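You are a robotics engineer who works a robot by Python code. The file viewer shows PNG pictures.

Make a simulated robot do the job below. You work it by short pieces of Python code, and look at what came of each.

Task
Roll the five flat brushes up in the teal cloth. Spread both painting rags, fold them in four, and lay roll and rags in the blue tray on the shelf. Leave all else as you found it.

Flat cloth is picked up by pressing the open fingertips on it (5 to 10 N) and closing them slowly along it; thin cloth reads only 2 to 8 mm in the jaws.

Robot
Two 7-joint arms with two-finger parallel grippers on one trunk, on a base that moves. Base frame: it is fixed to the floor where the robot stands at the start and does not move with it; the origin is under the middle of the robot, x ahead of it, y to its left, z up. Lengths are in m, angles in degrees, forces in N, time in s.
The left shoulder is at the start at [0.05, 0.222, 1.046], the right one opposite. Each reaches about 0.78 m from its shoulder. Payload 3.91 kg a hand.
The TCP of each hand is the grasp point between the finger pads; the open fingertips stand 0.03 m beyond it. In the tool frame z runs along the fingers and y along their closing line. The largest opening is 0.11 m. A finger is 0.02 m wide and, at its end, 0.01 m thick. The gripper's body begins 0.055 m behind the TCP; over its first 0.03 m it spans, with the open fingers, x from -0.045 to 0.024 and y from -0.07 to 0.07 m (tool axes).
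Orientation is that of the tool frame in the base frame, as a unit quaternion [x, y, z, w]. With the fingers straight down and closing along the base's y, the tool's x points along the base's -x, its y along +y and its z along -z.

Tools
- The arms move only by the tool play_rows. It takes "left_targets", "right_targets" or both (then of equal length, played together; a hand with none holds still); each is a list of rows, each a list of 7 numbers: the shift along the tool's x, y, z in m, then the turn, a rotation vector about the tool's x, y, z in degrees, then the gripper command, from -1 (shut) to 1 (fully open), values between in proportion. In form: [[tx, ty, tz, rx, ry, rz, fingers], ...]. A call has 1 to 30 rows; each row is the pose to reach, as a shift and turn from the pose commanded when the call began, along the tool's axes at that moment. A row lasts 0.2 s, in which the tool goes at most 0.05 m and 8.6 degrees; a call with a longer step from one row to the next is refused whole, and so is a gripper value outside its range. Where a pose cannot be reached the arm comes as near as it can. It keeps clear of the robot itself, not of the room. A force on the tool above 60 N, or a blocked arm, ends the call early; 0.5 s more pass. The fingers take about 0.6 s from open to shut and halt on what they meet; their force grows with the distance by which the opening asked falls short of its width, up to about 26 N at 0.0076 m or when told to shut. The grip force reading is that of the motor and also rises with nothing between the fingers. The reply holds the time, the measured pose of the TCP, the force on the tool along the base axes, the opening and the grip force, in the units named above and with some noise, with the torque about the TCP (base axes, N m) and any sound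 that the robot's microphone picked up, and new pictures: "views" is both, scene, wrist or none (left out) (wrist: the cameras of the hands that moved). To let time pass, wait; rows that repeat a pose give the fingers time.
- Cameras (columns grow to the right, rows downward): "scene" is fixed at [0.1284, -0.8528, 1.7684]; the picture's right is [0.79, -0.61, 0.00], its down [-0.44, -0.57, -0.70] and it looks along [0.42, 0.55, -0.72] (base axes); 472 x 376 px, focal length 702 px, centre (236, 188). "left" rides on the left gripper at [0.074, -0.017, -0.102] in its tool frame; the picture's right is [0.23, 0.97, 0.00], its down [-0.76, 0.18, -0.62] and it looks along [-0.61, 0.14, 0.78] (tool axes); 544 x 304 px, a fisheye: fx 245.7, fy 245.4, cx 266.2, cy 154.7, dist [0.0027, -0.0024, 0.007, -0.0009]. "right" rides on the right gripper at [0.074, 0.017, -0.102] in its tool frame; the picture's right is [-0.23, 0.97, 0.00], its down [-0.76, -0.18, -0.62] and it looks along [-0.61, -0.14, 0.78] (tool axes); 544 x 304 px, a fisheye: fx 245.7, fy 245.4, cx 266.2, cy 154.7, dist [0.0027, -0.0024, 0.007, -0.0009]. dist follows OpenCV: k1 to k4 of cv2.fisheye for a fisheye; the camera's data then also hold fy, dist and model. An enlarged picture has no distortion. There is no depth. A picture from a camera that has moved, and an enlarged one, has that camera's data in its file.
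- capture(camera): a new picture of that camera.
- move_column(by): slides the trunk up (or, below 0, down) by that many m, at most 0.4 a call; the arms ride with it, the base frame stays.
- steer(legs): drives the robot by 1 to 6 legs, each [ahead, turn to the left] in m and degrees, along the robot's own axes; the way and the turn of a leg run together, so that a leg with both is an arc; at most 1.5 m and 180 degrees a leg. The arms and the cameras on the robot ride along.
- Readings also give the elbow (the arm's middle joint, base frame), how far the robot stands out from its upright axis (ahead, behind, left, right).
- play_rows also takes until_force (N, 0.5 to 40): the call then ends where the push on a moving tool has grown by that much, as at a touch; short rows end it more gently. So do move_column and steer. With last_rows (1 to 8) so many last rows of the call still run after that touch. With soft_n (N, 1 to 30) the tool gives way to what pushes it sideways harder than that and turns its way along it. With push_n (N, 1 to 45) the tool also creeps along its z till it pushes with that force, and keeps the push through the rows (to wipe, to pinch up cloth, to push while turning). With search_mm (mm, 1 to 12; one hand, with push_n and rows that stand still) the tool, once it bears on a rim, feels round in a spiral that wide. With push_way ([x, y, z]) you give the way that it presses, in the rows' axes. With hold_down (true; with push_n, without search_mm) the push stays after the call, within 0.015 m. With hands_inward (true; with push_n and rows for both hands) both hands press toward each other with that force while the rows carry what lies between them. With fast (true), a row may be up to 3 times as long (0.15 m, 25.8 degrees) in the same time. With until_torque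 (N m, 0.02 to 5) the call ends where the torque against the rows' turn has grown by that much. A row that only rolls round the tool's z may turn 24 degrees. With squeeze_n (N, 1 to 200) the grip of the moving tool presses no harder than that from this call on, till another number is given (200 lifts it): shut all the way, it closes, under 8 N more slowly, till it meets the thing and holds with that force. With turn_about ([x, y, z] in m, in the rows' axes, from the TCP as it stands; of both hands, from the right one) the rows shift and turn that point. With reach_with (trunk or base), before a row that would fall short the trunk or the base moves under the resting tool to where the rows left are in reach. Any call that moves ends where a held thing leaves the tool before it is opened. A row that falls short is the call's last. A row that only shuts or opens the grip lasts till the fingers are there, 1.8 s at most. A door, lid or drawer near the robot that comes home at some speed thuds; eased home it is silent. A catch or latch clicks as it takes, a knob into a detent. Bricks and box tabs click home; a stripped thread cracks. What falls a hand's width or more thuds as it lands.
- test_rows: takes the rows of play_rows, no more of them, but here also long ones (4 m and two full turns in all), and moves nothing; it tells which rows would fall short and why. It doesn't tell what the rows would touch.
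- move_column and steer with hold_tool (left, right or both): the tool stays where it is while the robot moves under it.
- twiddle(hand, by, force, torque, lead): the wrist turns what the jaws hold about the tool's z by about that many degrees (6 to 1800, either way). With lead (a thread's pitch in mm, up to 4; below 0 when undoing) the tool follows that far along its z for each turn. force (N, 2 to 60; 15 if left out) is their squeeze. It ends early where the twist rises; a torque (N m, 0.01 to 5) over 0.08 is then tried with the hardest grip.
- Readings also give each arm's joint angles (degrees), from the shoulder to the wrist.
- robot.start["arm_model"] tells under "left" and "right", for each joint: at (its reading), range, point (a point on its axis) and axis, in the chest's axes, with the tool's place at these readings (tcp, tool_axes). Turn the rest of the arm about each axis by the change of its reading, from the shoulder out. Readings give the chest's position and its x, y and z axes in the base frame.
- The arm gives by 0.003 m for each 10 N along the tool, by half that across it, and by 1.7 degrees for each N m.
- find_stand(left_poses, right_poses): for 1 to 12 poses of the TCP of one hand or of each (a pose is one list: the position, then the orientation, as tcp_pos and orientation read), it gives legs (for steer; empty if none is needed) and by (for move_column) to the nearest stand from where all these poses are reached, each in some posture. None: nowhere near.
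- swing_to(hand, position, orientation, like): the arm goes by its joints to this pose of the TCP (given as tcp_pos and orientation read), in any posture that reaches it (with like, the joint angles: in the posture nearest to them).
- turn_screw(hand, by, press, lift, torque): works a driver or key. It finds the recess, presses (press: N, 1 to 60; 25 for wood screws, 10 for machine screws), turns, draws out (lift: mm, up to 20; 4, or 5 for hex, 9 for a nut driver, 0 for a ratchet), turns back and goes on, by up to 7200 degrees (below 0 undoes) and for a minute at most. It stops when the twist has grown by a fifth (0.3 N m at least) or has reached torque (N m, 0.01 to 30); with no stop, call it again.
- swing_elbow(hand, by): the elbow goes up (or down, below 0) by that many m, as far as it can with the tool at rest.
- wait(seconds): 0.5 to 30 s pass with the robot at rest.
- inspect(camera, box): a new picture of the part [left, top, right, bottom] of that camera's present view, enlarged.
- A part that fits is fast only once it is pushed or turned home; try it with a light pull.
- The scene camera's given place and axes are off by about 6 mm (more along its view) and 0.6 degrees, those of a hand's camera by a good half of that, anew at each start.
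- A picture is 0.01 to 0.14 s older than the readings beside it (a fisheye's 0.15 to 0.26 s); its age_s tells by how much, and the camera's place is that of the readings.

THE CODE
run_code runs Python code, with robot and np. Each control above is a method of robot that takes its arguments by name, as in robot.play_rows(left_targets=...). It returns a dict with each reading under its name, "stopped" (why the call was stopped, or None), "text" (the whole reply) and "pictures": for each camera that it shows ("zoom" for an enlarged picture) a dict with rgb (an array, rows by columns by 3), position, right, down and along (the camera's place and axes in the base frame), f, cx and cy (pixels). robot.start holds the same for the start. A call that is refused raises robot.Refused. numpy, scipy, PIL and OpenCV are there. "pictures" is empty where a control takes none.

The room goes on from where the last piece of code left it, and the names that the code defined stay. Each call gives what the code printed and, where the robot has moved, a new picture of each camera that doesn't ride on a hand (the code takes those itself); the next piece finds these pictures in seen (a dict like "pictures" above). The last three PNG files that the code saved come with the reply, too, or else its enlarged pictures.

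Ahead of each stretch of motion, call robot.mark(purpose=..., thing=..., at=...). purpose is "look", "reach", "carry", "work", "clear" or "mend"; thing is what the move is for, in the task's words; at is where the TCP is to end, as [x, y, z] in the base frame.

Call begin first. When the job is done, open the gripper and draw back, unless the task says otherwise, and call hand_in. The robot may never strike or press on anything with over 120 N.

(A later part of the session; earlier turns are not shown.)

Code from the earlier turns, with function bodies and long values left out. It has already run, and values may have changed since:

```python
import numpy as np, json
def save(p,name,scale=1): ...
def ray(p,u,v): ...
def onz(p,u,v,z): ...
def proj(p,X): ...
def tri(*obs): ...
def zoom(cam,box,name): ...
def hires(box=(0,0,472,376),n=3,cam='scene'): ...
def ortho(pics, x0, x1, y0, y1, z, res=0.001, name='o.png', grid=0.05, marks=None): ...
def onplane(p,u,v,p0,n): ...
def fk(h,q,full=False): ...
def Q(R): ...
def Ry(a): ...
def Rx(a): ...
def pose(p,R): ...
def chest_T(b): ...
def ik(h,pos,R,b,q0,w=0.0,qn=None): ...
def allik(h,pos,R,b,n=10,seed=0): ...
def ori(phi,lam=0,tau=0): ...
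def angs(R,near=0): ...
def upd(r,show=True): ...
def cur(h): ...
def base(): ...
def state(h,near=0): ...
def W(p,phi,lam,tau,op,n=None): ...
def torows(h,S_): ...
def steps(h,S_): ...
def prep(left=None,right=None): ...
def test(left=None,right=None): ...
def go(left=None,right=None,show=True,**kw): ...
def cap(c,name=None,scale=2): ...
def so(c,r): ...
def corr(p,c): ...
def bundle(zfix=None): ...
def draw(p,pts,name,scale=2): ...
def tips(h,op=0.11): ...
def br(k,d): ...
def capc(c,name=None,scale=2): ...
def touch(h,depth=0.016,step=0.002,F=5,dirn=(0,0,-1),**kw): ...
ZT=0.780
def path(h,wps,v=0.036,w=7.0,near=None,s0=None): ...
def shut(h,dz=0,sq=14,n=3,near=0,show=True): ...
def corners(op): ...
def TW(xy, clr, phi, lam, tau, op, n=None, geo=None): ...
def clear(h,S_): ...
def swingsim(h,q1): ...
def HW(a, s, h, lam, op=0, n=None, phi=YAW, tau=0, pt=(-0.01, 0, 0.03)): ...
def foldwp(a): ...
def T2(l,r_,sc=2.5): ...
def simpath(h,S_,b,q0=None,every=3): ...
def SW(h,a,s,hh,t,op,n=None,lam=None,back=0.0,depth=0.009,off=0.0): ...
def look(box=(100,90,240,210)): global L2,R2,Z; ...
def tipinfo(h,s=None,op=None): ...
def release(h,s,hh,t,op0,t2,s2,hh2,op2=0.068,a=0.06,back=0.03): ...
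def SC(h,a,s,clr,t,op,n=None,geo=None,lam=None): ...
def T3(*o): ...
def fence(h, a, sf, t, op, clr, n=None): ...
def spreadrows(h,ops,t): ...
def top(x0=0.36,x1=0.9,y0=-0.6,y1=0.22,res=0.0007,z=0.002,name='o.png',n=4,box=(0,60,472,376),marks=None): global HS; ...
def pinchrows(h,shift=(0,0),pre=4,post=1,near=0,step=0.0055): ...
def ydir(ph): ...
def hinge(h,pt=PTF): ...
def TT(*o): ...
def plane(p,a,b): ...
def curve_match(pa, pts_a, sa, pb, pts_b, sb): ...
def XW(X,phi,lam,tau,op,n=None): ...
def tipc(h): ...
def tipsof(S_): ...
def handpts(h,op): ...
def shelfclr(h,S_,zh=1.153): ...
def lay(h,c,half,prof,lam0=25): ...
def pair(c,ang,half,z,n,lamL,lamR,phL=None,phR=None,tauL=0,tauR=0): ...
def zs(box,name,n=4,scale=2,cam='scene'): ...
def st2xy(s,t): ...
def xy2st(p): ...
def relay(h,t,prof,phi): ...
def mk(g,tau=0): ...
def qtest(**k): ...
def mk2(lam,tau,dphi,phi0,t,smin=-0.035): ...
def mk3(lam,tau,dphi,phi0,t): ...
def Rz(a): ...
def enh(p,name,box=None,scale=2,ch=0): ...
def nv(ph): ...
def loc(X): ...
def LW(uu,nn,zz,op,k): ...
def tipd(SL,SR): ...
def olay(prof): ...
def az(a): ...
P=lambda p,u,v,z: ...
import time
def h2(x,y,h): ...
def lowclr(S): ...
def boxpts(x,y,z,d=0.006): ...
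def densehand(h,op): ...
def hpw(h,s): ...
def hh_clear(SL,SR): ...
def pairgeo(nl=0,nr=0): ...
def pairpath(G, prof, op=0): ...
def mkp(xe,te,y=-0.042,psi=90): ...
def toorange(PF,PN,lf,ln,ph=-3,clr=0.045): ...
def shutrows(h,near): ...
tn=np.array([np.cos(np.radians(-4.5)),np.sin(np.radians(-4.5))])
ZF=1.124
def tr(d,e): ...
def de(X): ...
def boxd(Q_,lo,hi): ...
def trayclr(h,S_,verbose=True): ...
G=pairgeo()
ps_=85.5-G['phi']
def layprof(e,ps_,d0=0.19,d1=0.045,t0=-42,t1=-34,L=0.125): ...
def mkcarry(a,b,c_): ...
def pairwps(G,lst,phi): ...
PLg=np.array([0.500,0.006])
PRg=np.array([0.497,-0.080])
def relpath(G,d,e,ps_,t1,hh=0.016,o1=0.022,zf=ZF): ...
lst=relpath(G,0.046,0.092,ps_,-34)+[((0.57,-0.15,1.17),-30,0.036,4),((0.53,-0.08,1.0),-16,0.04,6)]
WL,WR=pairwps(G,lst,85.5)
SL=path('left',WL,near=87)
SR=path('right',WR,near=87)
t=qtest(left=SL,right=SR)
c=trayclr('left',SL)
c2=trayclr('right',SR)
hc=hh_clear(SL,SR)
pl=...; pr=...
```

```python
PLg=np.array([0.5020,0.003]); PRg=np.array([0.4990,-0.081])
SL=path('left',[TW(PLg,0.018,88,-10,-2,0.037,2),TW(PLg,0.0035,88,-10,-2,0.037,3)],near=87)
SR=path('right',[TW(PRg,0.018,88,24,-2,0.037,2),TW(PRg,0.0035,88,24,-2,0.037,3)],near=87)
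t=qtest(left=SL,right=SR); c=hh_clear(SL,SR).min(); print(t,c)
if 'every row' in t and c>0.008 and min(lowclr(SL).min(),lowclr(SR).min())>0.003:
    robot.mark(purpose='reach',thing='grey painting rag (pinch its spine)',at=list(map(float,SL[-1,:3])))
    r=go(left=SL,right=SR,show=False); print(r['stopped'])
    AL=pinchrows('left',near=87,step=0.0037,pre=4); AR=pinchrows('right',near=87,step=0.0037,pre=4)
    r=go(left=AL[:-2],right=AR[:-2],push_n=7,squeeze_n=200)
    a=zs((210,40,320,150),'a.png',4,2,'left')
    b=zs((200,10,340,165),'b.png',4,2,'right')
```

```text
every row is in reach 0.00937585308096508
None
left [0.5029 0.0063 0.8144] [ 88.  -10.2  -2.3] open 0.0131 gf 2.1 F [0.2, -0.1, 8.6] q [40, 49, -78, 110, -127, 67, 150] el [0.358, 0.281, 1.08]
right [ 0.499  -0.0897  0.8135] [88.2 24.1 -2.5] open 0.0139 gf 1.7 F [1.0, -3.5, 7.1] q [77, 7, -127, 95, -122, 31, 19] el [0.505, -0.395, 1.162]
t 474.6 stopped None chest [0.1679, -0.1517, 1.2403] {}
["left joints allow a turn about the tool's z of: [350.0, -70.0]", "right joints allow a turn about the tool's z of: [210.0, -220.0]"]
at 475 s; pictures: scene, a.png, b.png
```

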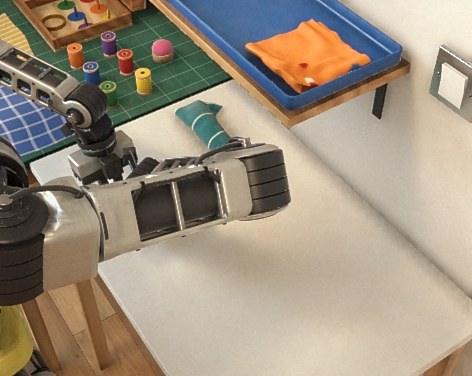

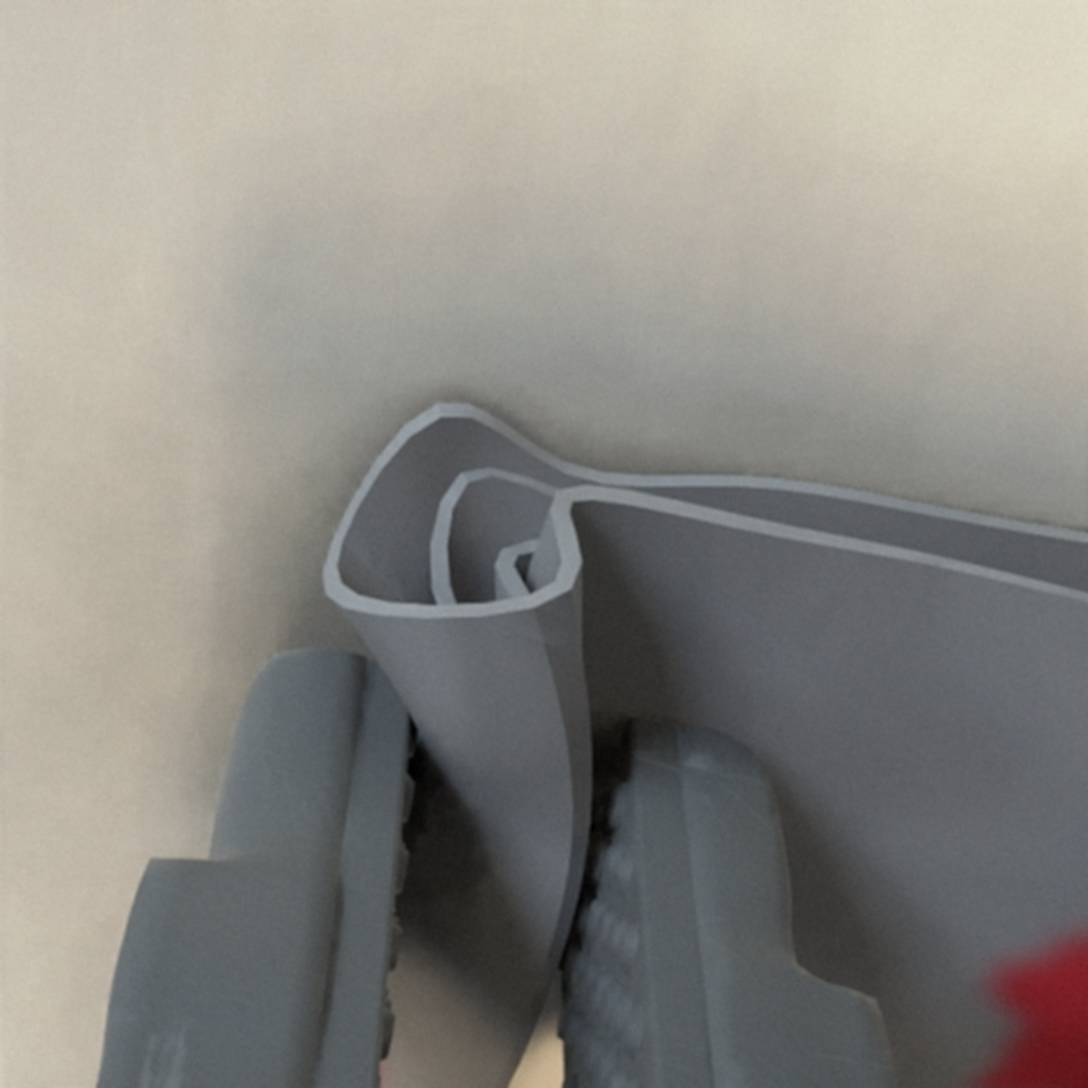

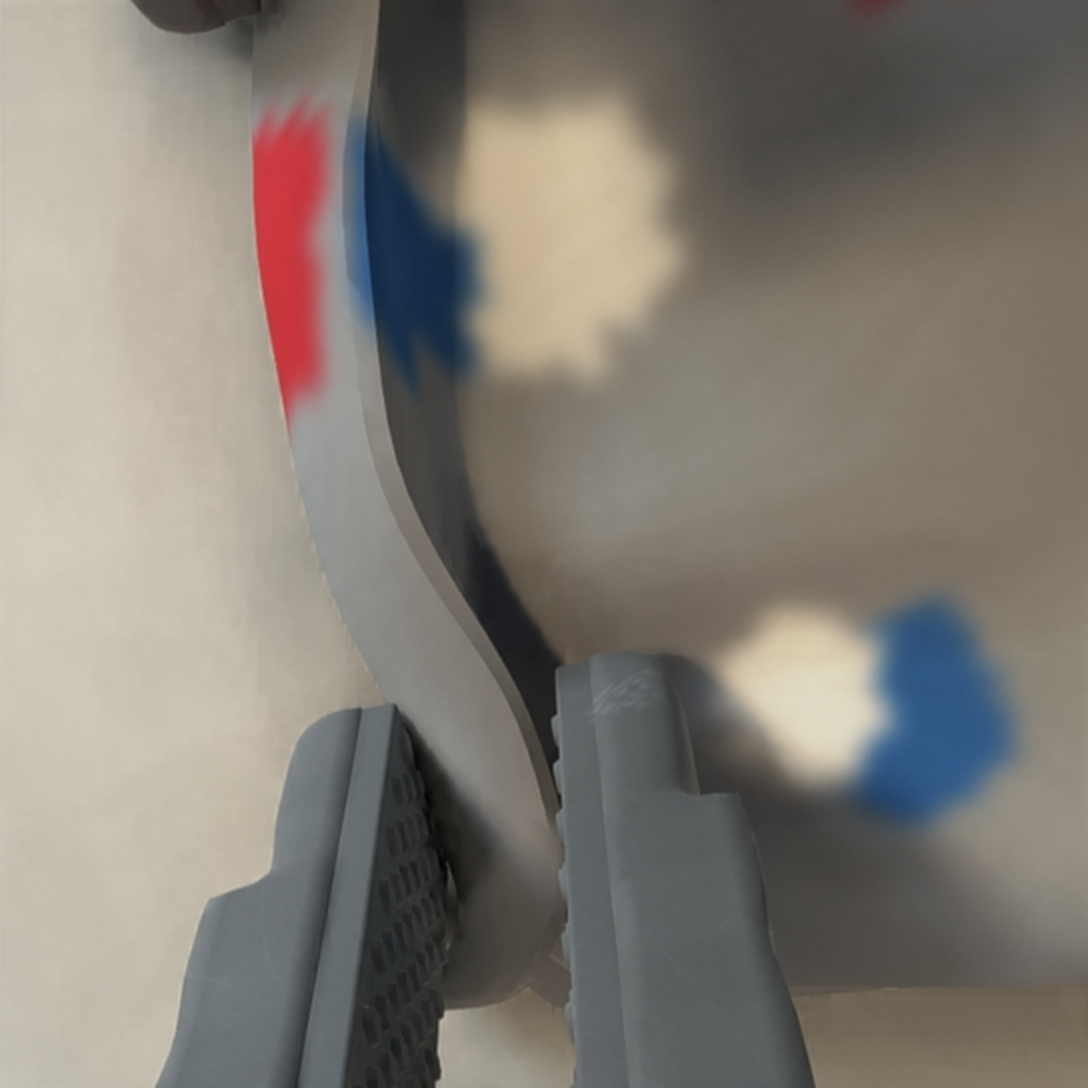

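```python
r=go(left=AL[-2:],right=AR[-2:],push_n=7)
G=pairgeo(87,87); G['tau']=-2.3; print(G)
if r['stopped'] is None and min(r['left_opening'],r['right_opening'])>0.0015:
    c=G['c']
    SL,SR=pairpath(G,[(c[0]+0.008,c[1],c[2]+0.04,0,-4,4)])
    t=qtest(left=SL,right=SR); print(t)
    if 'every row' in t:
        robot.mark(purpose='carry',thing='grey painting rag',at=list(map(float,SL[-1,:3])))
        r=go(left=SL,right=SR)
a=zs((210,40,320,150),'a.png',4,2,'left')
b=zs((200,10,340,165),'b.png',4,2,'right')
```

```text
left [0.5005 0.0068 0.815 ] [ 87.4 -10.3  -1.9] open 0.0068 gf 11.7 F [0.6, -2.8, 5.5] q [40, 49, -78, 110, -126, 67, 149] el [0.357, 0.282, 1.081]
right [ 0.4982 -0.0912  0.8139] [88.1 24.  -1.1] open 0.0081 gf 26.0 F [-1.0, -0.6, 5.8] q [78, 7, -128, 95, -119, 30, 17] el [0.506, -0.395, 1.165]
t 475.6 stopped None chest [0.168, -0.1518, 1.2402] {}
["left joints allow a turn about the tool's z of: [350.0, -70.0]", "right joints allow a turn about the tool's z of: [210.0, -220.0]"]
{'c': array([ 0.5002, -0.0388,  0.786 ]), 'half': array([ 0.001 ,  0.0402, -0.0005]), 'lamL': np.float64(-10.346616088917147), 'lamR': np.float64(24.00381649300001), 'phi': np.float64(87.75735231103224), 'tau': -2.3}
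every row is in reach
left [0.5061 0.0077 0.8513] [ 87.9 -10.1  -3.4] open 0.0038 gf 26.1 F [0.1, -3.3, -1.9] q [42, 51, -76, 116, -125, 71, 151] el [0.359, 0.289, 1.093]
right [ 0.5051 -0.0922  0.8511] [87.7 23.4 -3.8] open 0.0077 gf 24.9 F [-1.5, 0.5, -1.8] q [82, 9, -125, 101, -121, 35, 20] el [0.51, -0.405, 1.188]
t 476.8 stopped None chest [0.1687, -0.1514, 1.2402] {}
["left joints allow a turn about the tool's z of: [350.0, -70.0]", "right joints allow a turn about the tool's z of: [210.0, -230.0]"]
at 477 s; pictures: scene, a.png, b.png
```

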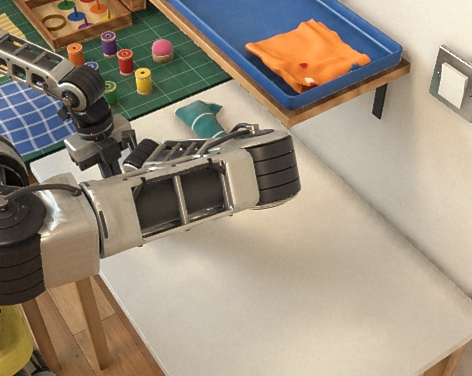

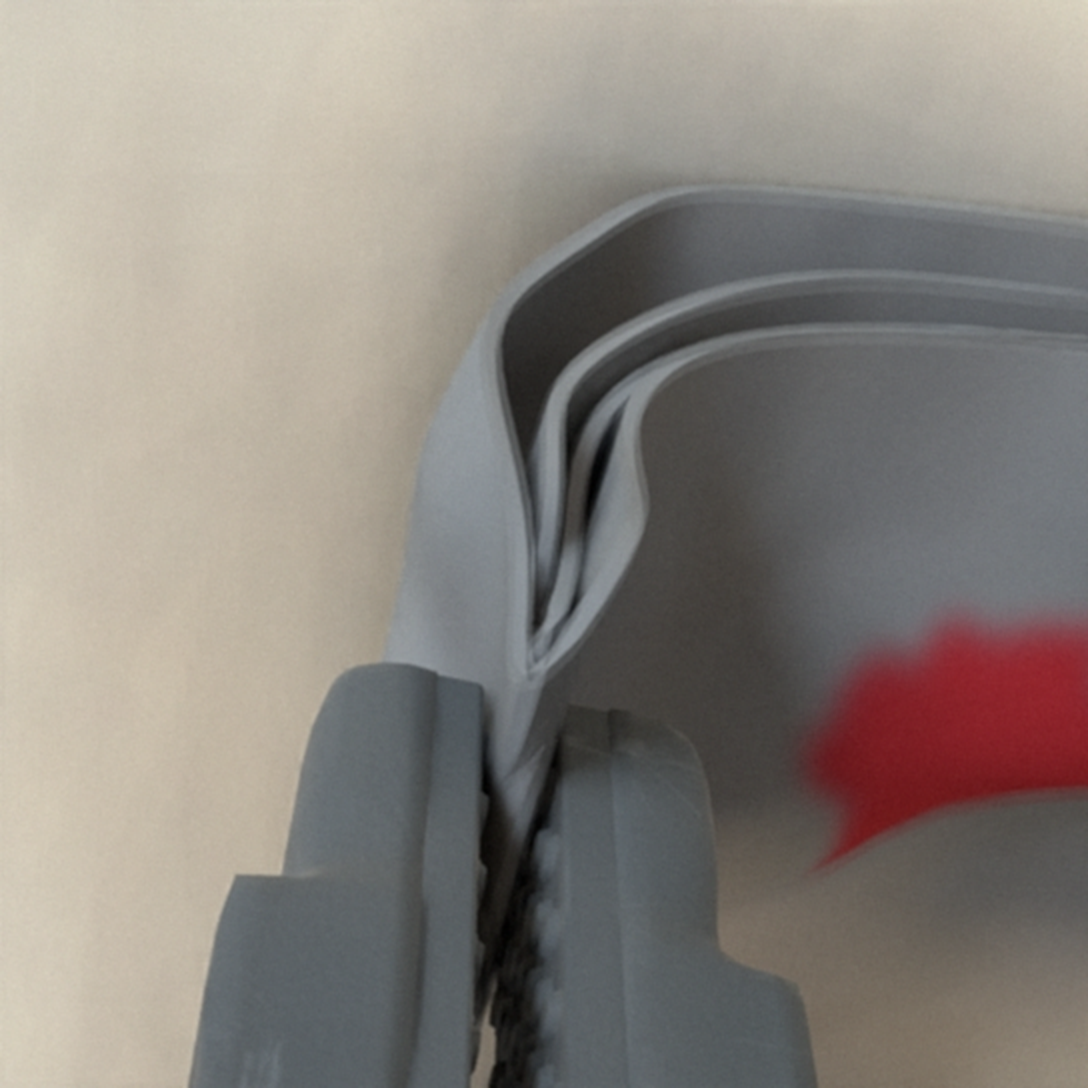

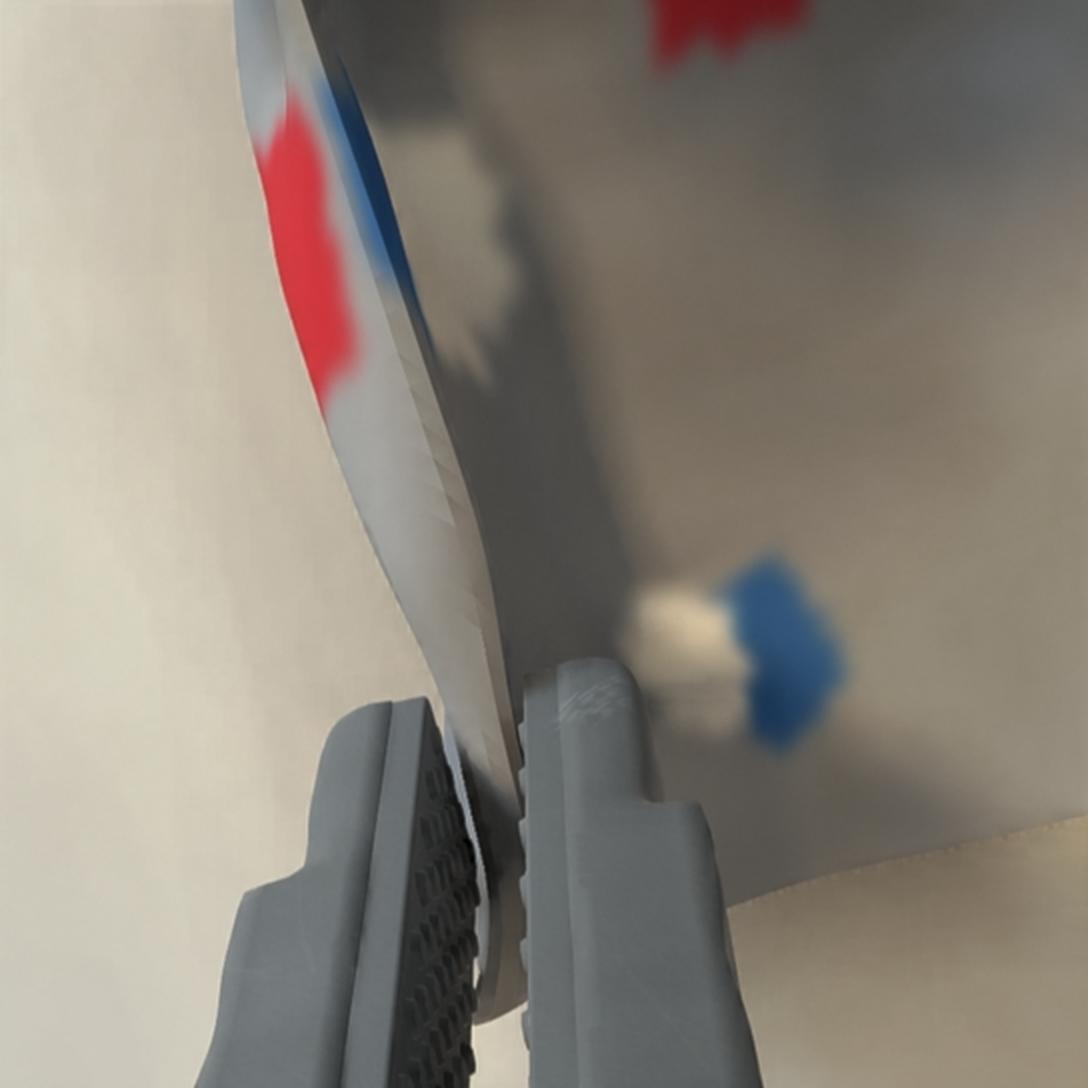

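```python
G=pairgeo(87,87); ta0=-3.6; G['tau']=ta0; G['half']=Rz(G['phi'])@Rx(-ta0)@Rz(-G['phi'])@G['half']; print(G)
ps_=85.5-G['phi']; eG=0.243
def gcarry(tmid,ttop):
    return [(0.53,-0.04,0.90,0,-10,3),(0.55,-0.043,1.0,ps_/2,-18,3),(0.575,-0.048,1.14,ps_,-30,4),(0.605,-0.052,1.265,ps_,tmid,4),(0.69,-0.057,1.307,ps_,ttop,4),(*tr(0.125,eG),1.293,ps_,ttop,3),(*tr(0.194,eG),ZF+0.14,ps_,-43,4)]
def layprof2(e,ps_,d0,d1,t0=-43,t1=-34,L=0.122):
    f_=np.array([0.12,0.36,0.60,0.80,0.94]); hs=np.array([L-0.004,L-0.019,0.076,0.046,0.022])
    return [(*tr(d0+(d1-d0)*a,e),ZF+hh,ps_,t0+(t1-t0)*a,3) for a,hh in zip(f_,hs)]
for tmid,ttop in ((-42,-44),(-47,-47)):
    carry=gcarry(tmid,ttop)
    LL,LR=pairpath(G,carry+layprof2(eG,ps_,0.194,0.062)); print(len(LL))
    idx=list(range(1,len(LL),2))+[len(LL)-1]
    print(qtest(left=LL[idx],right=LR[idx])); trayclr('left',LL); trayclr('right',LR);
```

```text
{'c': array([ 0.5075, -0.039 ,  0.8227]), 'half': array([ 0.0001,  0.0414, -0.0008]), 'lamL': np.float64(-10.083708931186434), 'lamR': np.float64(23.427779646876672), 'phi': np.float64(87.7853262611569), 'tau': -3.6}
40
every row is in reach
left shelf/floor 0.011 (row 39) rim 0.032 (row 39) wall 0.015
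right shelf/floor 0.012 (row 39) rim 0.022 (row 39) wall 0.012
40
every row is in reach
left shelf/floor 0.011 (row 39) rim 0.032 (row 39) wall 0.015
right shelf/floor 0.012 (row 39) rim 0.022 (row 39) wall 0.012
at 477 s; pictures: scene
```

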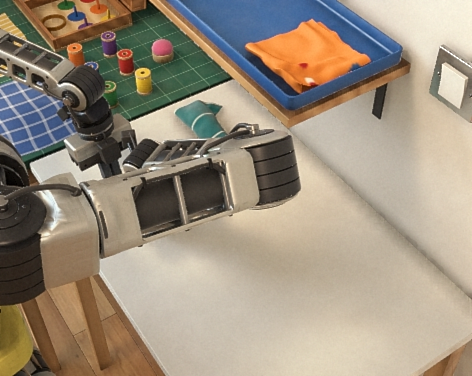

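```python
carry=gcarry(-43,-45)
LL,LR=pairpath(G,carry+layprof2(eG,ps_,0.194,0.062)); n1=14
t=qtest(left=LL[:n1],right=LR[:n1]); print(t); c=trayclr('left',LL[:n1]); c2=trayclr('right',LR[:n1]); print(LL[n1-1].round(3))
if 'every row' in t and min(c.min(),c2.min())>0.014:
    robot.mark(purpose='carry',thing='grey painting rag (to the blue tray)',at=list(map(float,LL[-1,:3])))
    r=go(left=LL[:n1],right=LR[:n1])
    pl=capc('left','l.png',2); pr=capc('right','r.png',2); a=zs((175,5,300,135),'a.png',4,2,'left')
    print(qtest(left=LL[n1:],right=LR[n1:]))
```

```text
every row is in reach
left shelf/floor 0.071 (row 6) rim 0.079 (row 6) wall 0.277
right shelf/floor 0.061 (row 6) rim 0.070 (row 7) wall 0.274
[  0.588  -0.004   1.285  85.5   -10.084 -43.      0.   ]
left [ 0.5864 -0.0035  1.2848] [ 85.1 -10.  -43.2] open 0.0038 gf 25.8 F [0.2, -3.4, -0.2] q [91, 46, -48, 125, -103, 101, 153] el [0.436, 0.275, 1.255]
right [ 0.5814 -0.1048  1.2867] [ 85.3  23.7 -42.9] open 0.0068 gf 23.1 F [-0.7, 0.1, -2.9] q [133, 20, -97, 112, -95, 63, 7] el [0.428, -0.458, 1.433]
t 480.2 stopped None chest [0.1687, -0.1516, 1.2387] {}
["left joints allow a turn about the tool's z of: [320.0, -20.0]", "right joints allow a turn about the tool's z of: [170.0, -180.0]"]
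every row is in reach
at 482 s; pictures: scene, l.png, r.png, a.png
```

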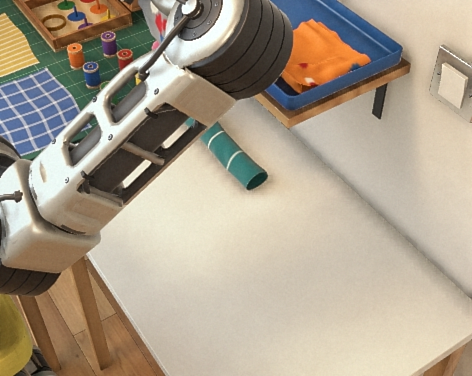

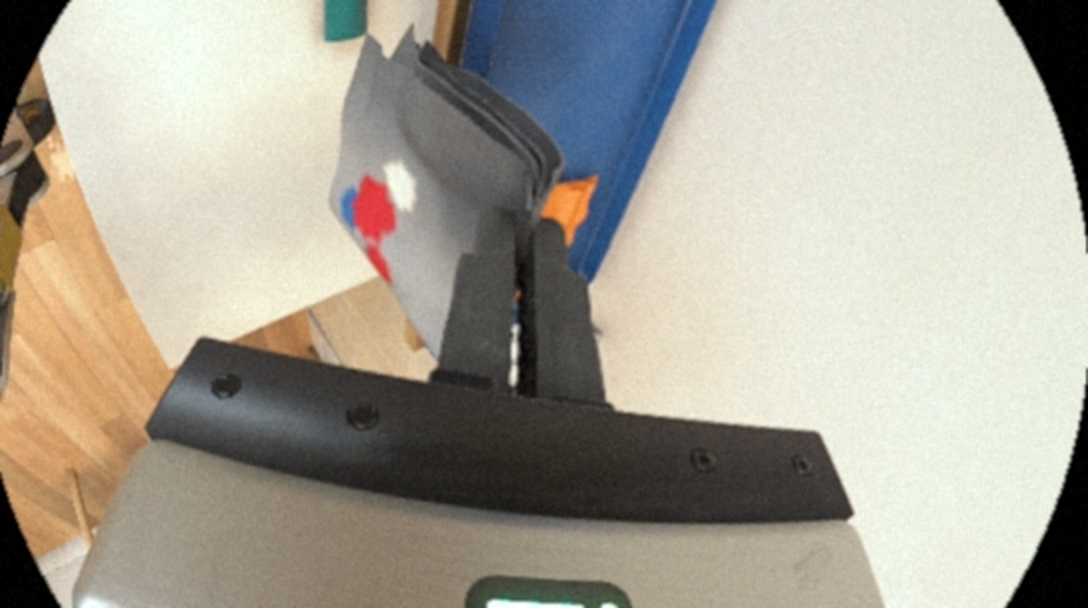

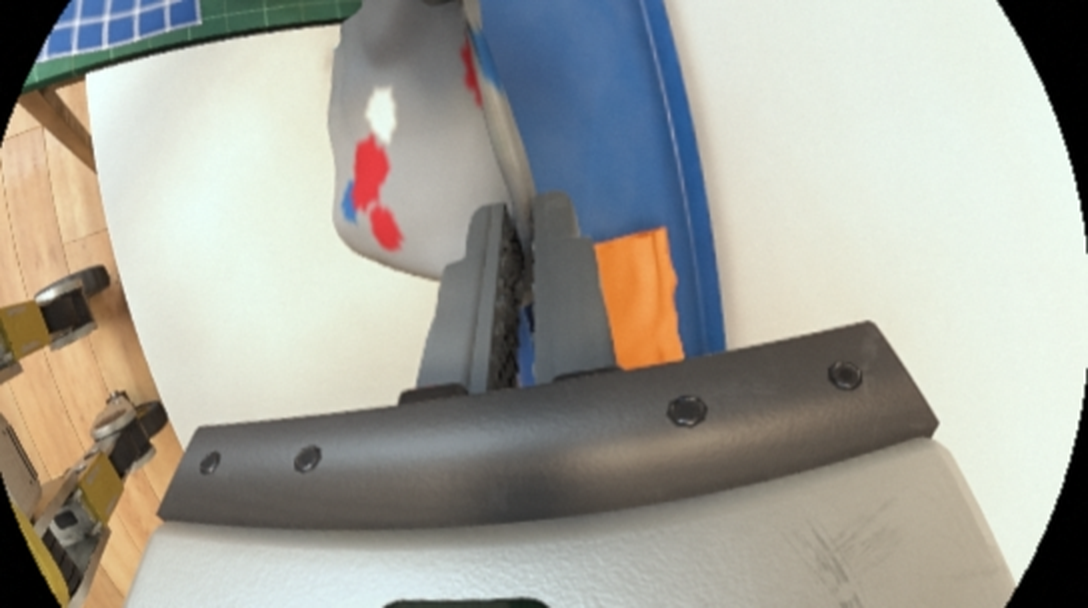

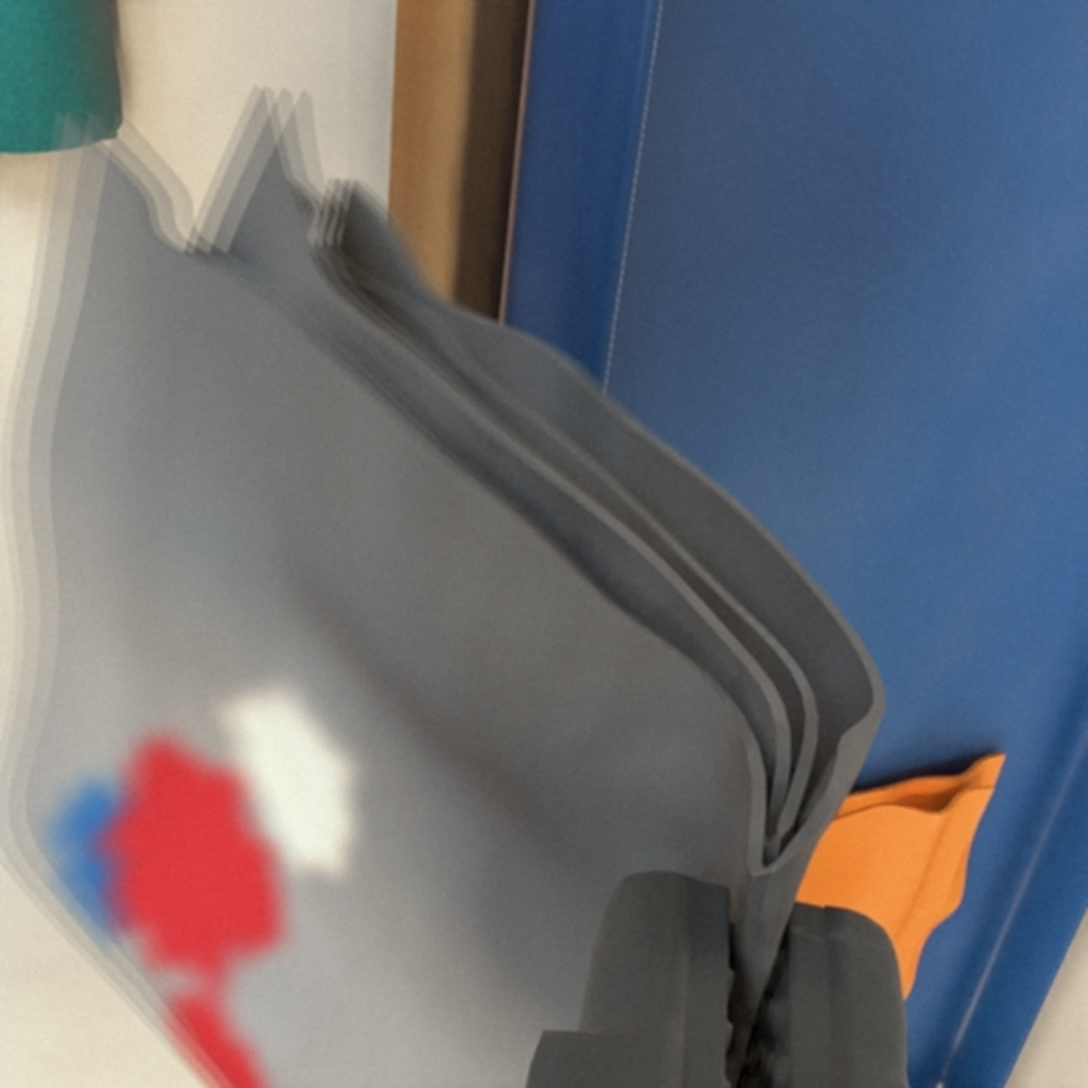

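```python
time.sleep(2.0)
pl=capc('left','l.png',2); pr=capc('right','r.png',2); b=zs((150,0,290,160),'b.png',1,2,'right')
print((tipc('left')+tipc('right'))/2)
```

```text
[ 0.6036 -0.0524  1.2649]
at 482 s; pictures: l.png, r.png, b.png
```

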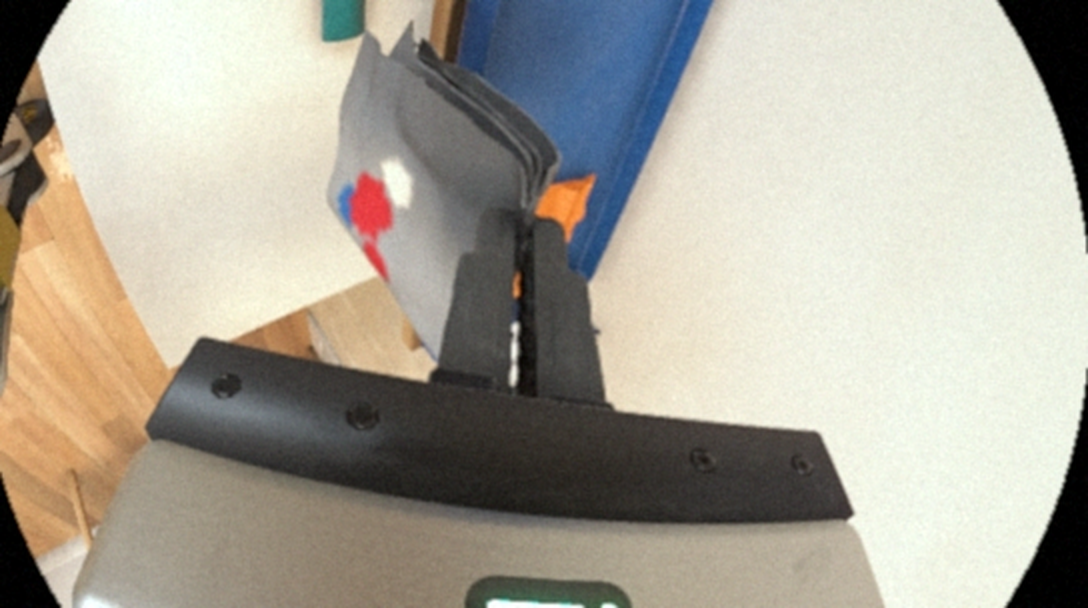

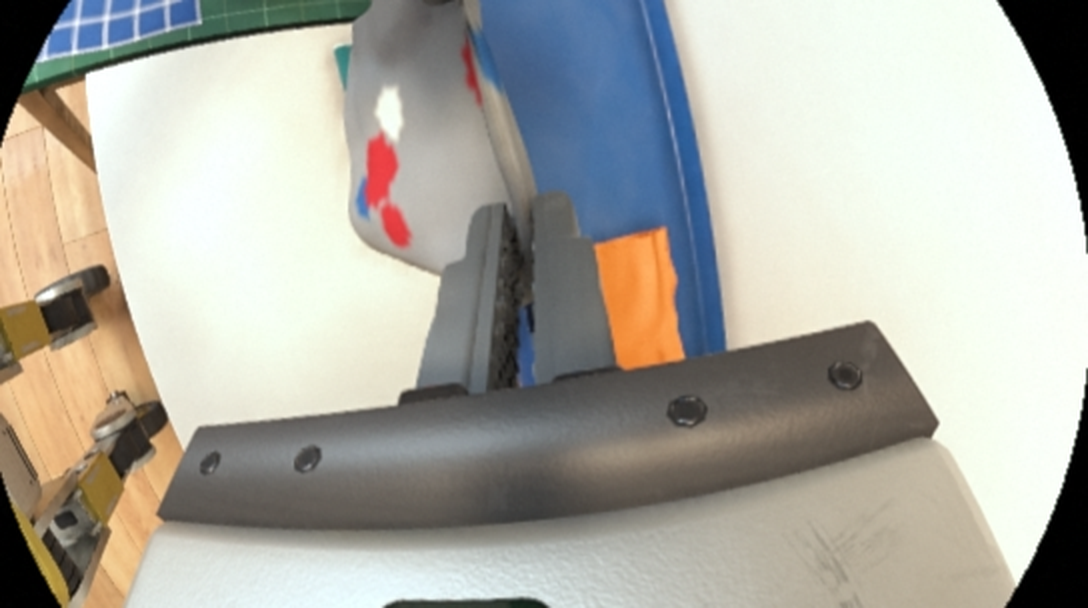

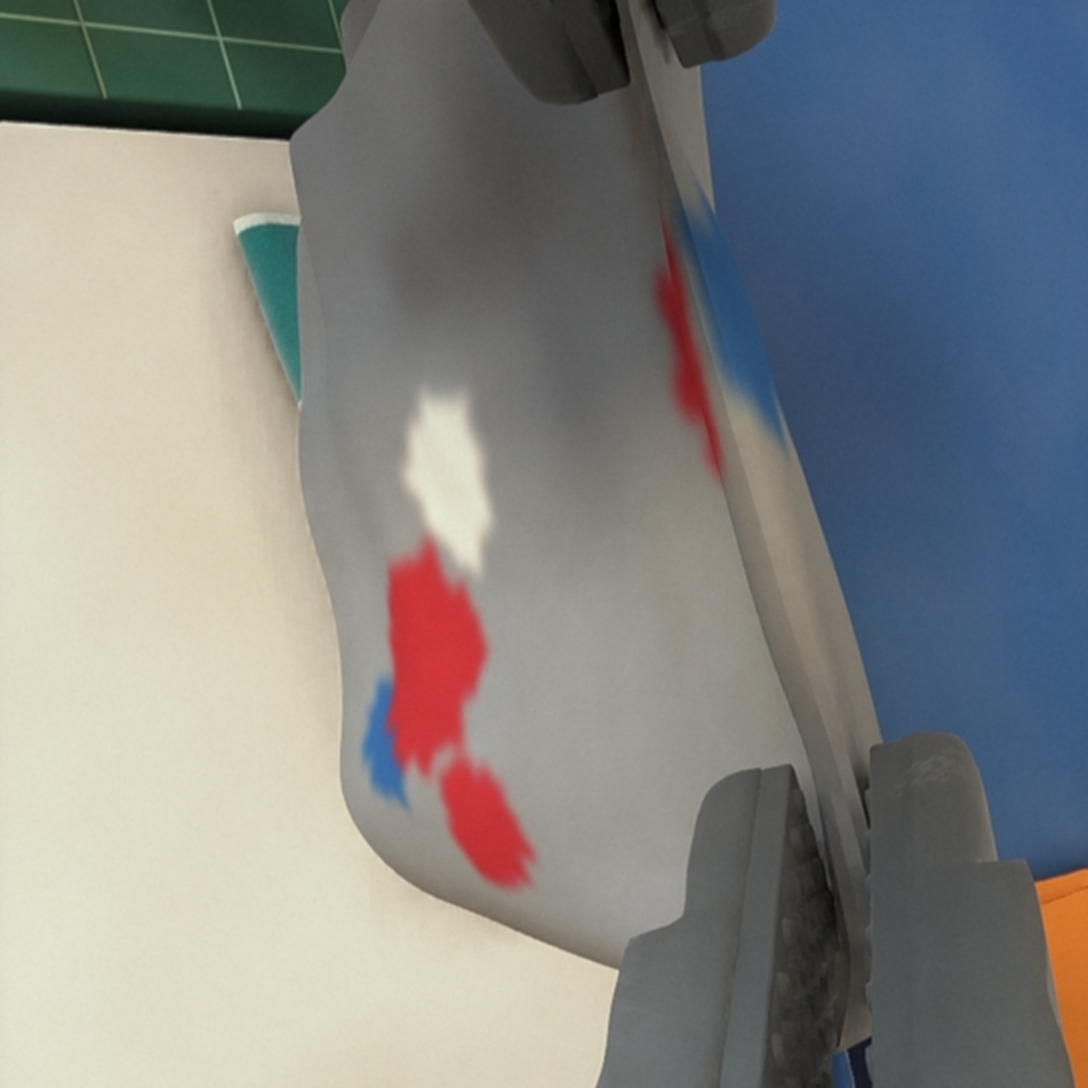

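```python
pl=capc('left','l.png',2); pr=capc('right','r.png',2)
a=zs((150,0,290,160),'a.png',1,2,'left')
print(pl.get('age_s'),pr.get('age_s'))
print('white',TT((pl,397,182,2),(pr,389,113,2)),'\nbig red',TT((pl,371,206,2),(pr,381,170,2)),'\nblue',TT((pl,346,203,2),(pr,363,198,2)),'\nsmall red',TT((pl,377,262,2),(pr,397,226,2)))
```

```text
0.214 0.241
white (array([ 0.6038, -0.0363,  1.1894]), [0.0001, 0.0001]) 
big red (array([ 0.5981, -0.0581,  1.1742]), [0.0005, 0.0005]) 
blue (array([ 0.5925, -0.0669,  1.1554]), [0.0003, 0.0003]) 
small red (array([ 0.5932, -0.0839,  1.1856]), [0.0001, 0.0001])
at 482 s; pictures: l.png, r.png, a.png
```

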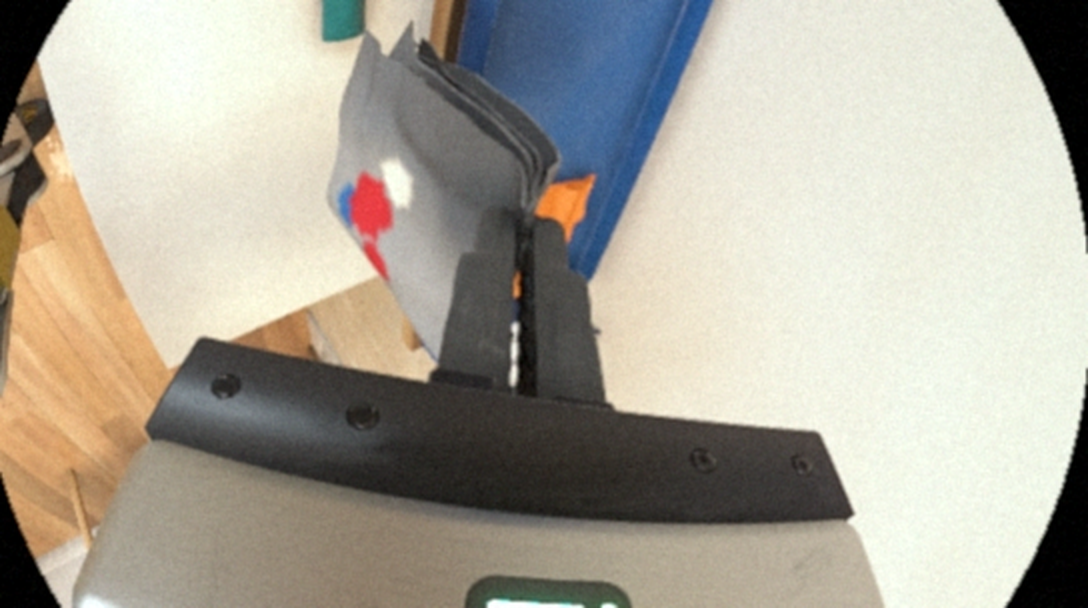

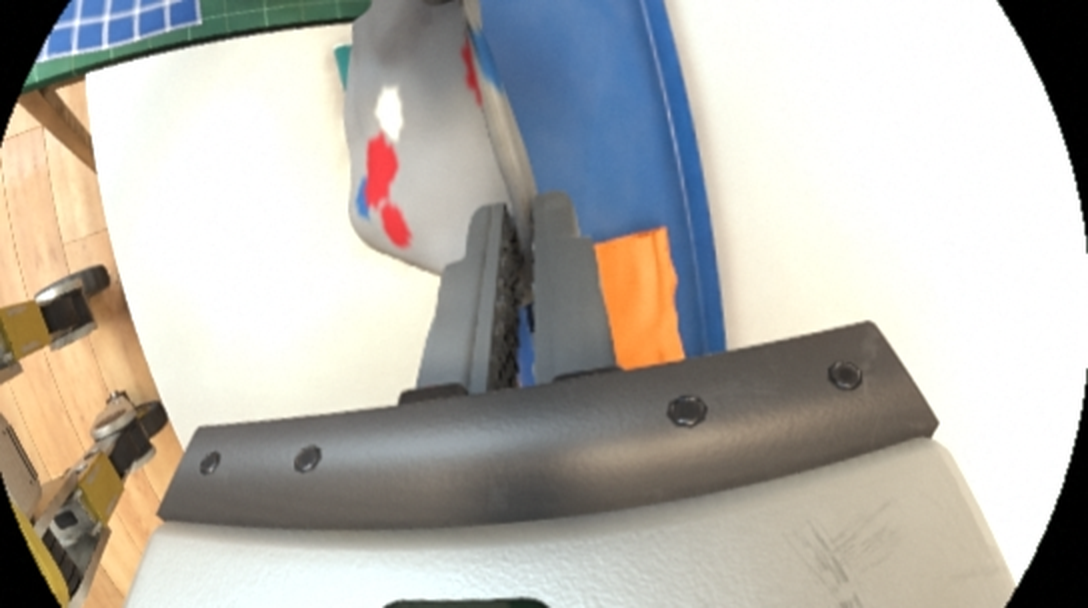

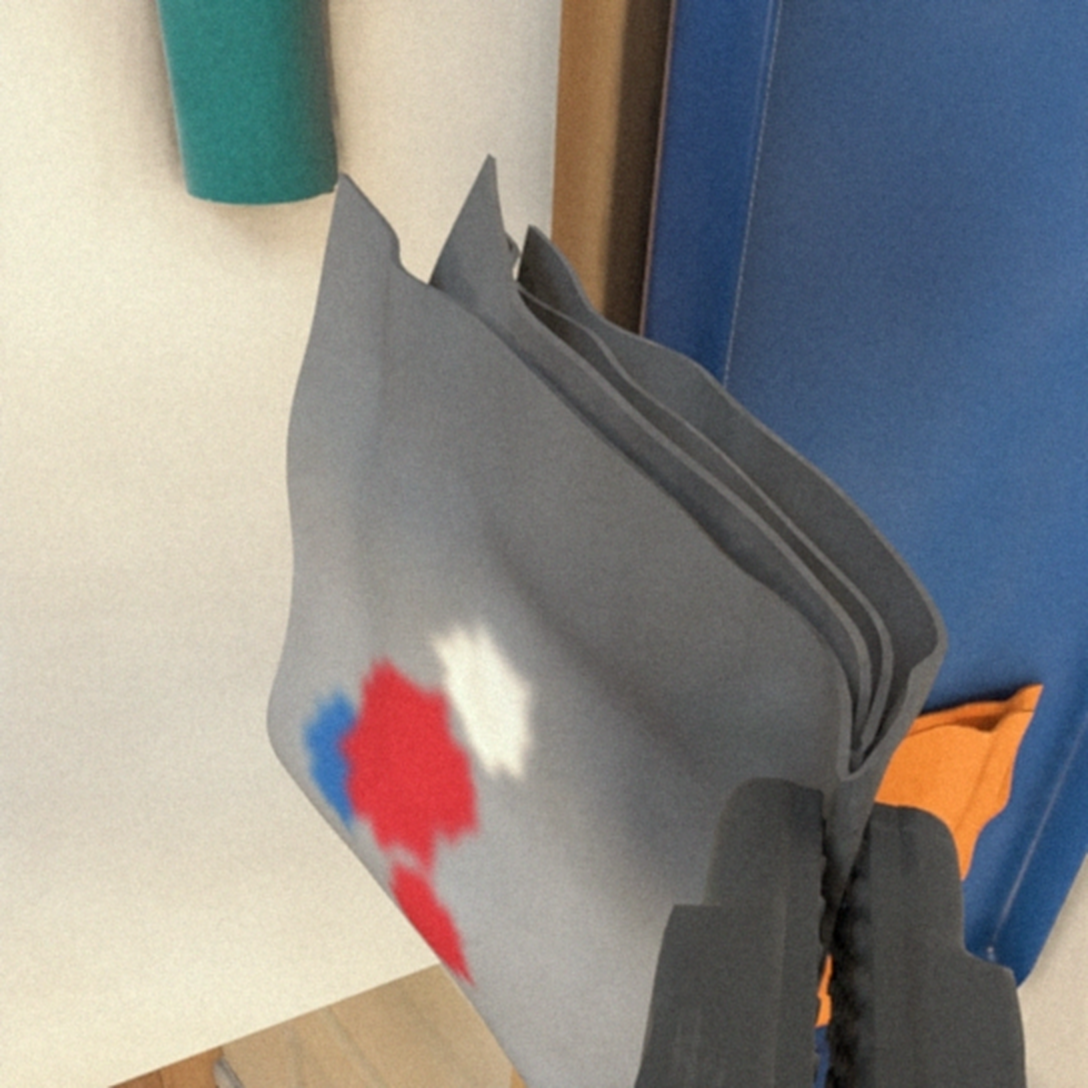

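```python
LL,LR=pairpath(G,carry[:-1]+[(*tr(0.192,eG),ZF+0.143,ps_,-43,4)]+layprof2(eG,ps_,0.192,0.058,L=0.125)); A1,A2=LL[n1:],LR[n1:]
t=qtest(left=A1,right=A2); print(t,len(A1)); c=trayclr('left',A1); c2=trayclr('right',A2); print(np.linalg.norm(A1[0,:3]-cur('left')[0]))
if 'every row' in t and min(c.min(),c2.min())>0.007:
    robot.mark(purpose='carry',thing='grey painting rag (lay it in the blue tray)',at=list(map(float,A1[-1,:3])))
    r=go(left=A1,right=A2)
    pr=capc('right','r.png',2)
    a=zs((235,30,385,190),'a.png',3,2,'left')
    b=zs((220,0,400,170),'b.png',3,2,'right')
```

```text
every row is in reach 26
left shelf/floor 0.011 (row 25) rim 0.034 (row 25) wall 0.017
right shelf/floor 0.012 (row 25) rim 0.025 (row 25) wall 0.014
0.022005584125996683
left [ 0.7255 -0.0117  1.1681] [ 85.9 -10.3 -34.7] open 0.0038 gf 26.3 F [1.1, -2.7, 0.3] q [78, 38, -58, 98, -116, 85, 136] el [0.463, 0.238, 1.199]
right [ 0.7204 -0.1123  1.1703] [ 85.7  23.2 -34.8] open 0.0068 gf 22.5 F [-1.0, -1.3, -2.8] q [113, 16, -106, 88, -96, 50, -13] el [0.488, -0.437, 1.348]
t 487.4 stopped None chest [0.1687, -0.1513, 1.2388] {}
["left joints allow a turn about the tool's z of: [310.0, -70.0]", "right joints allow a turn about the tool's z of: [190.0, -160.0]"]
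at 487 s; pictures: scene, r.png, a.png, b.png
```

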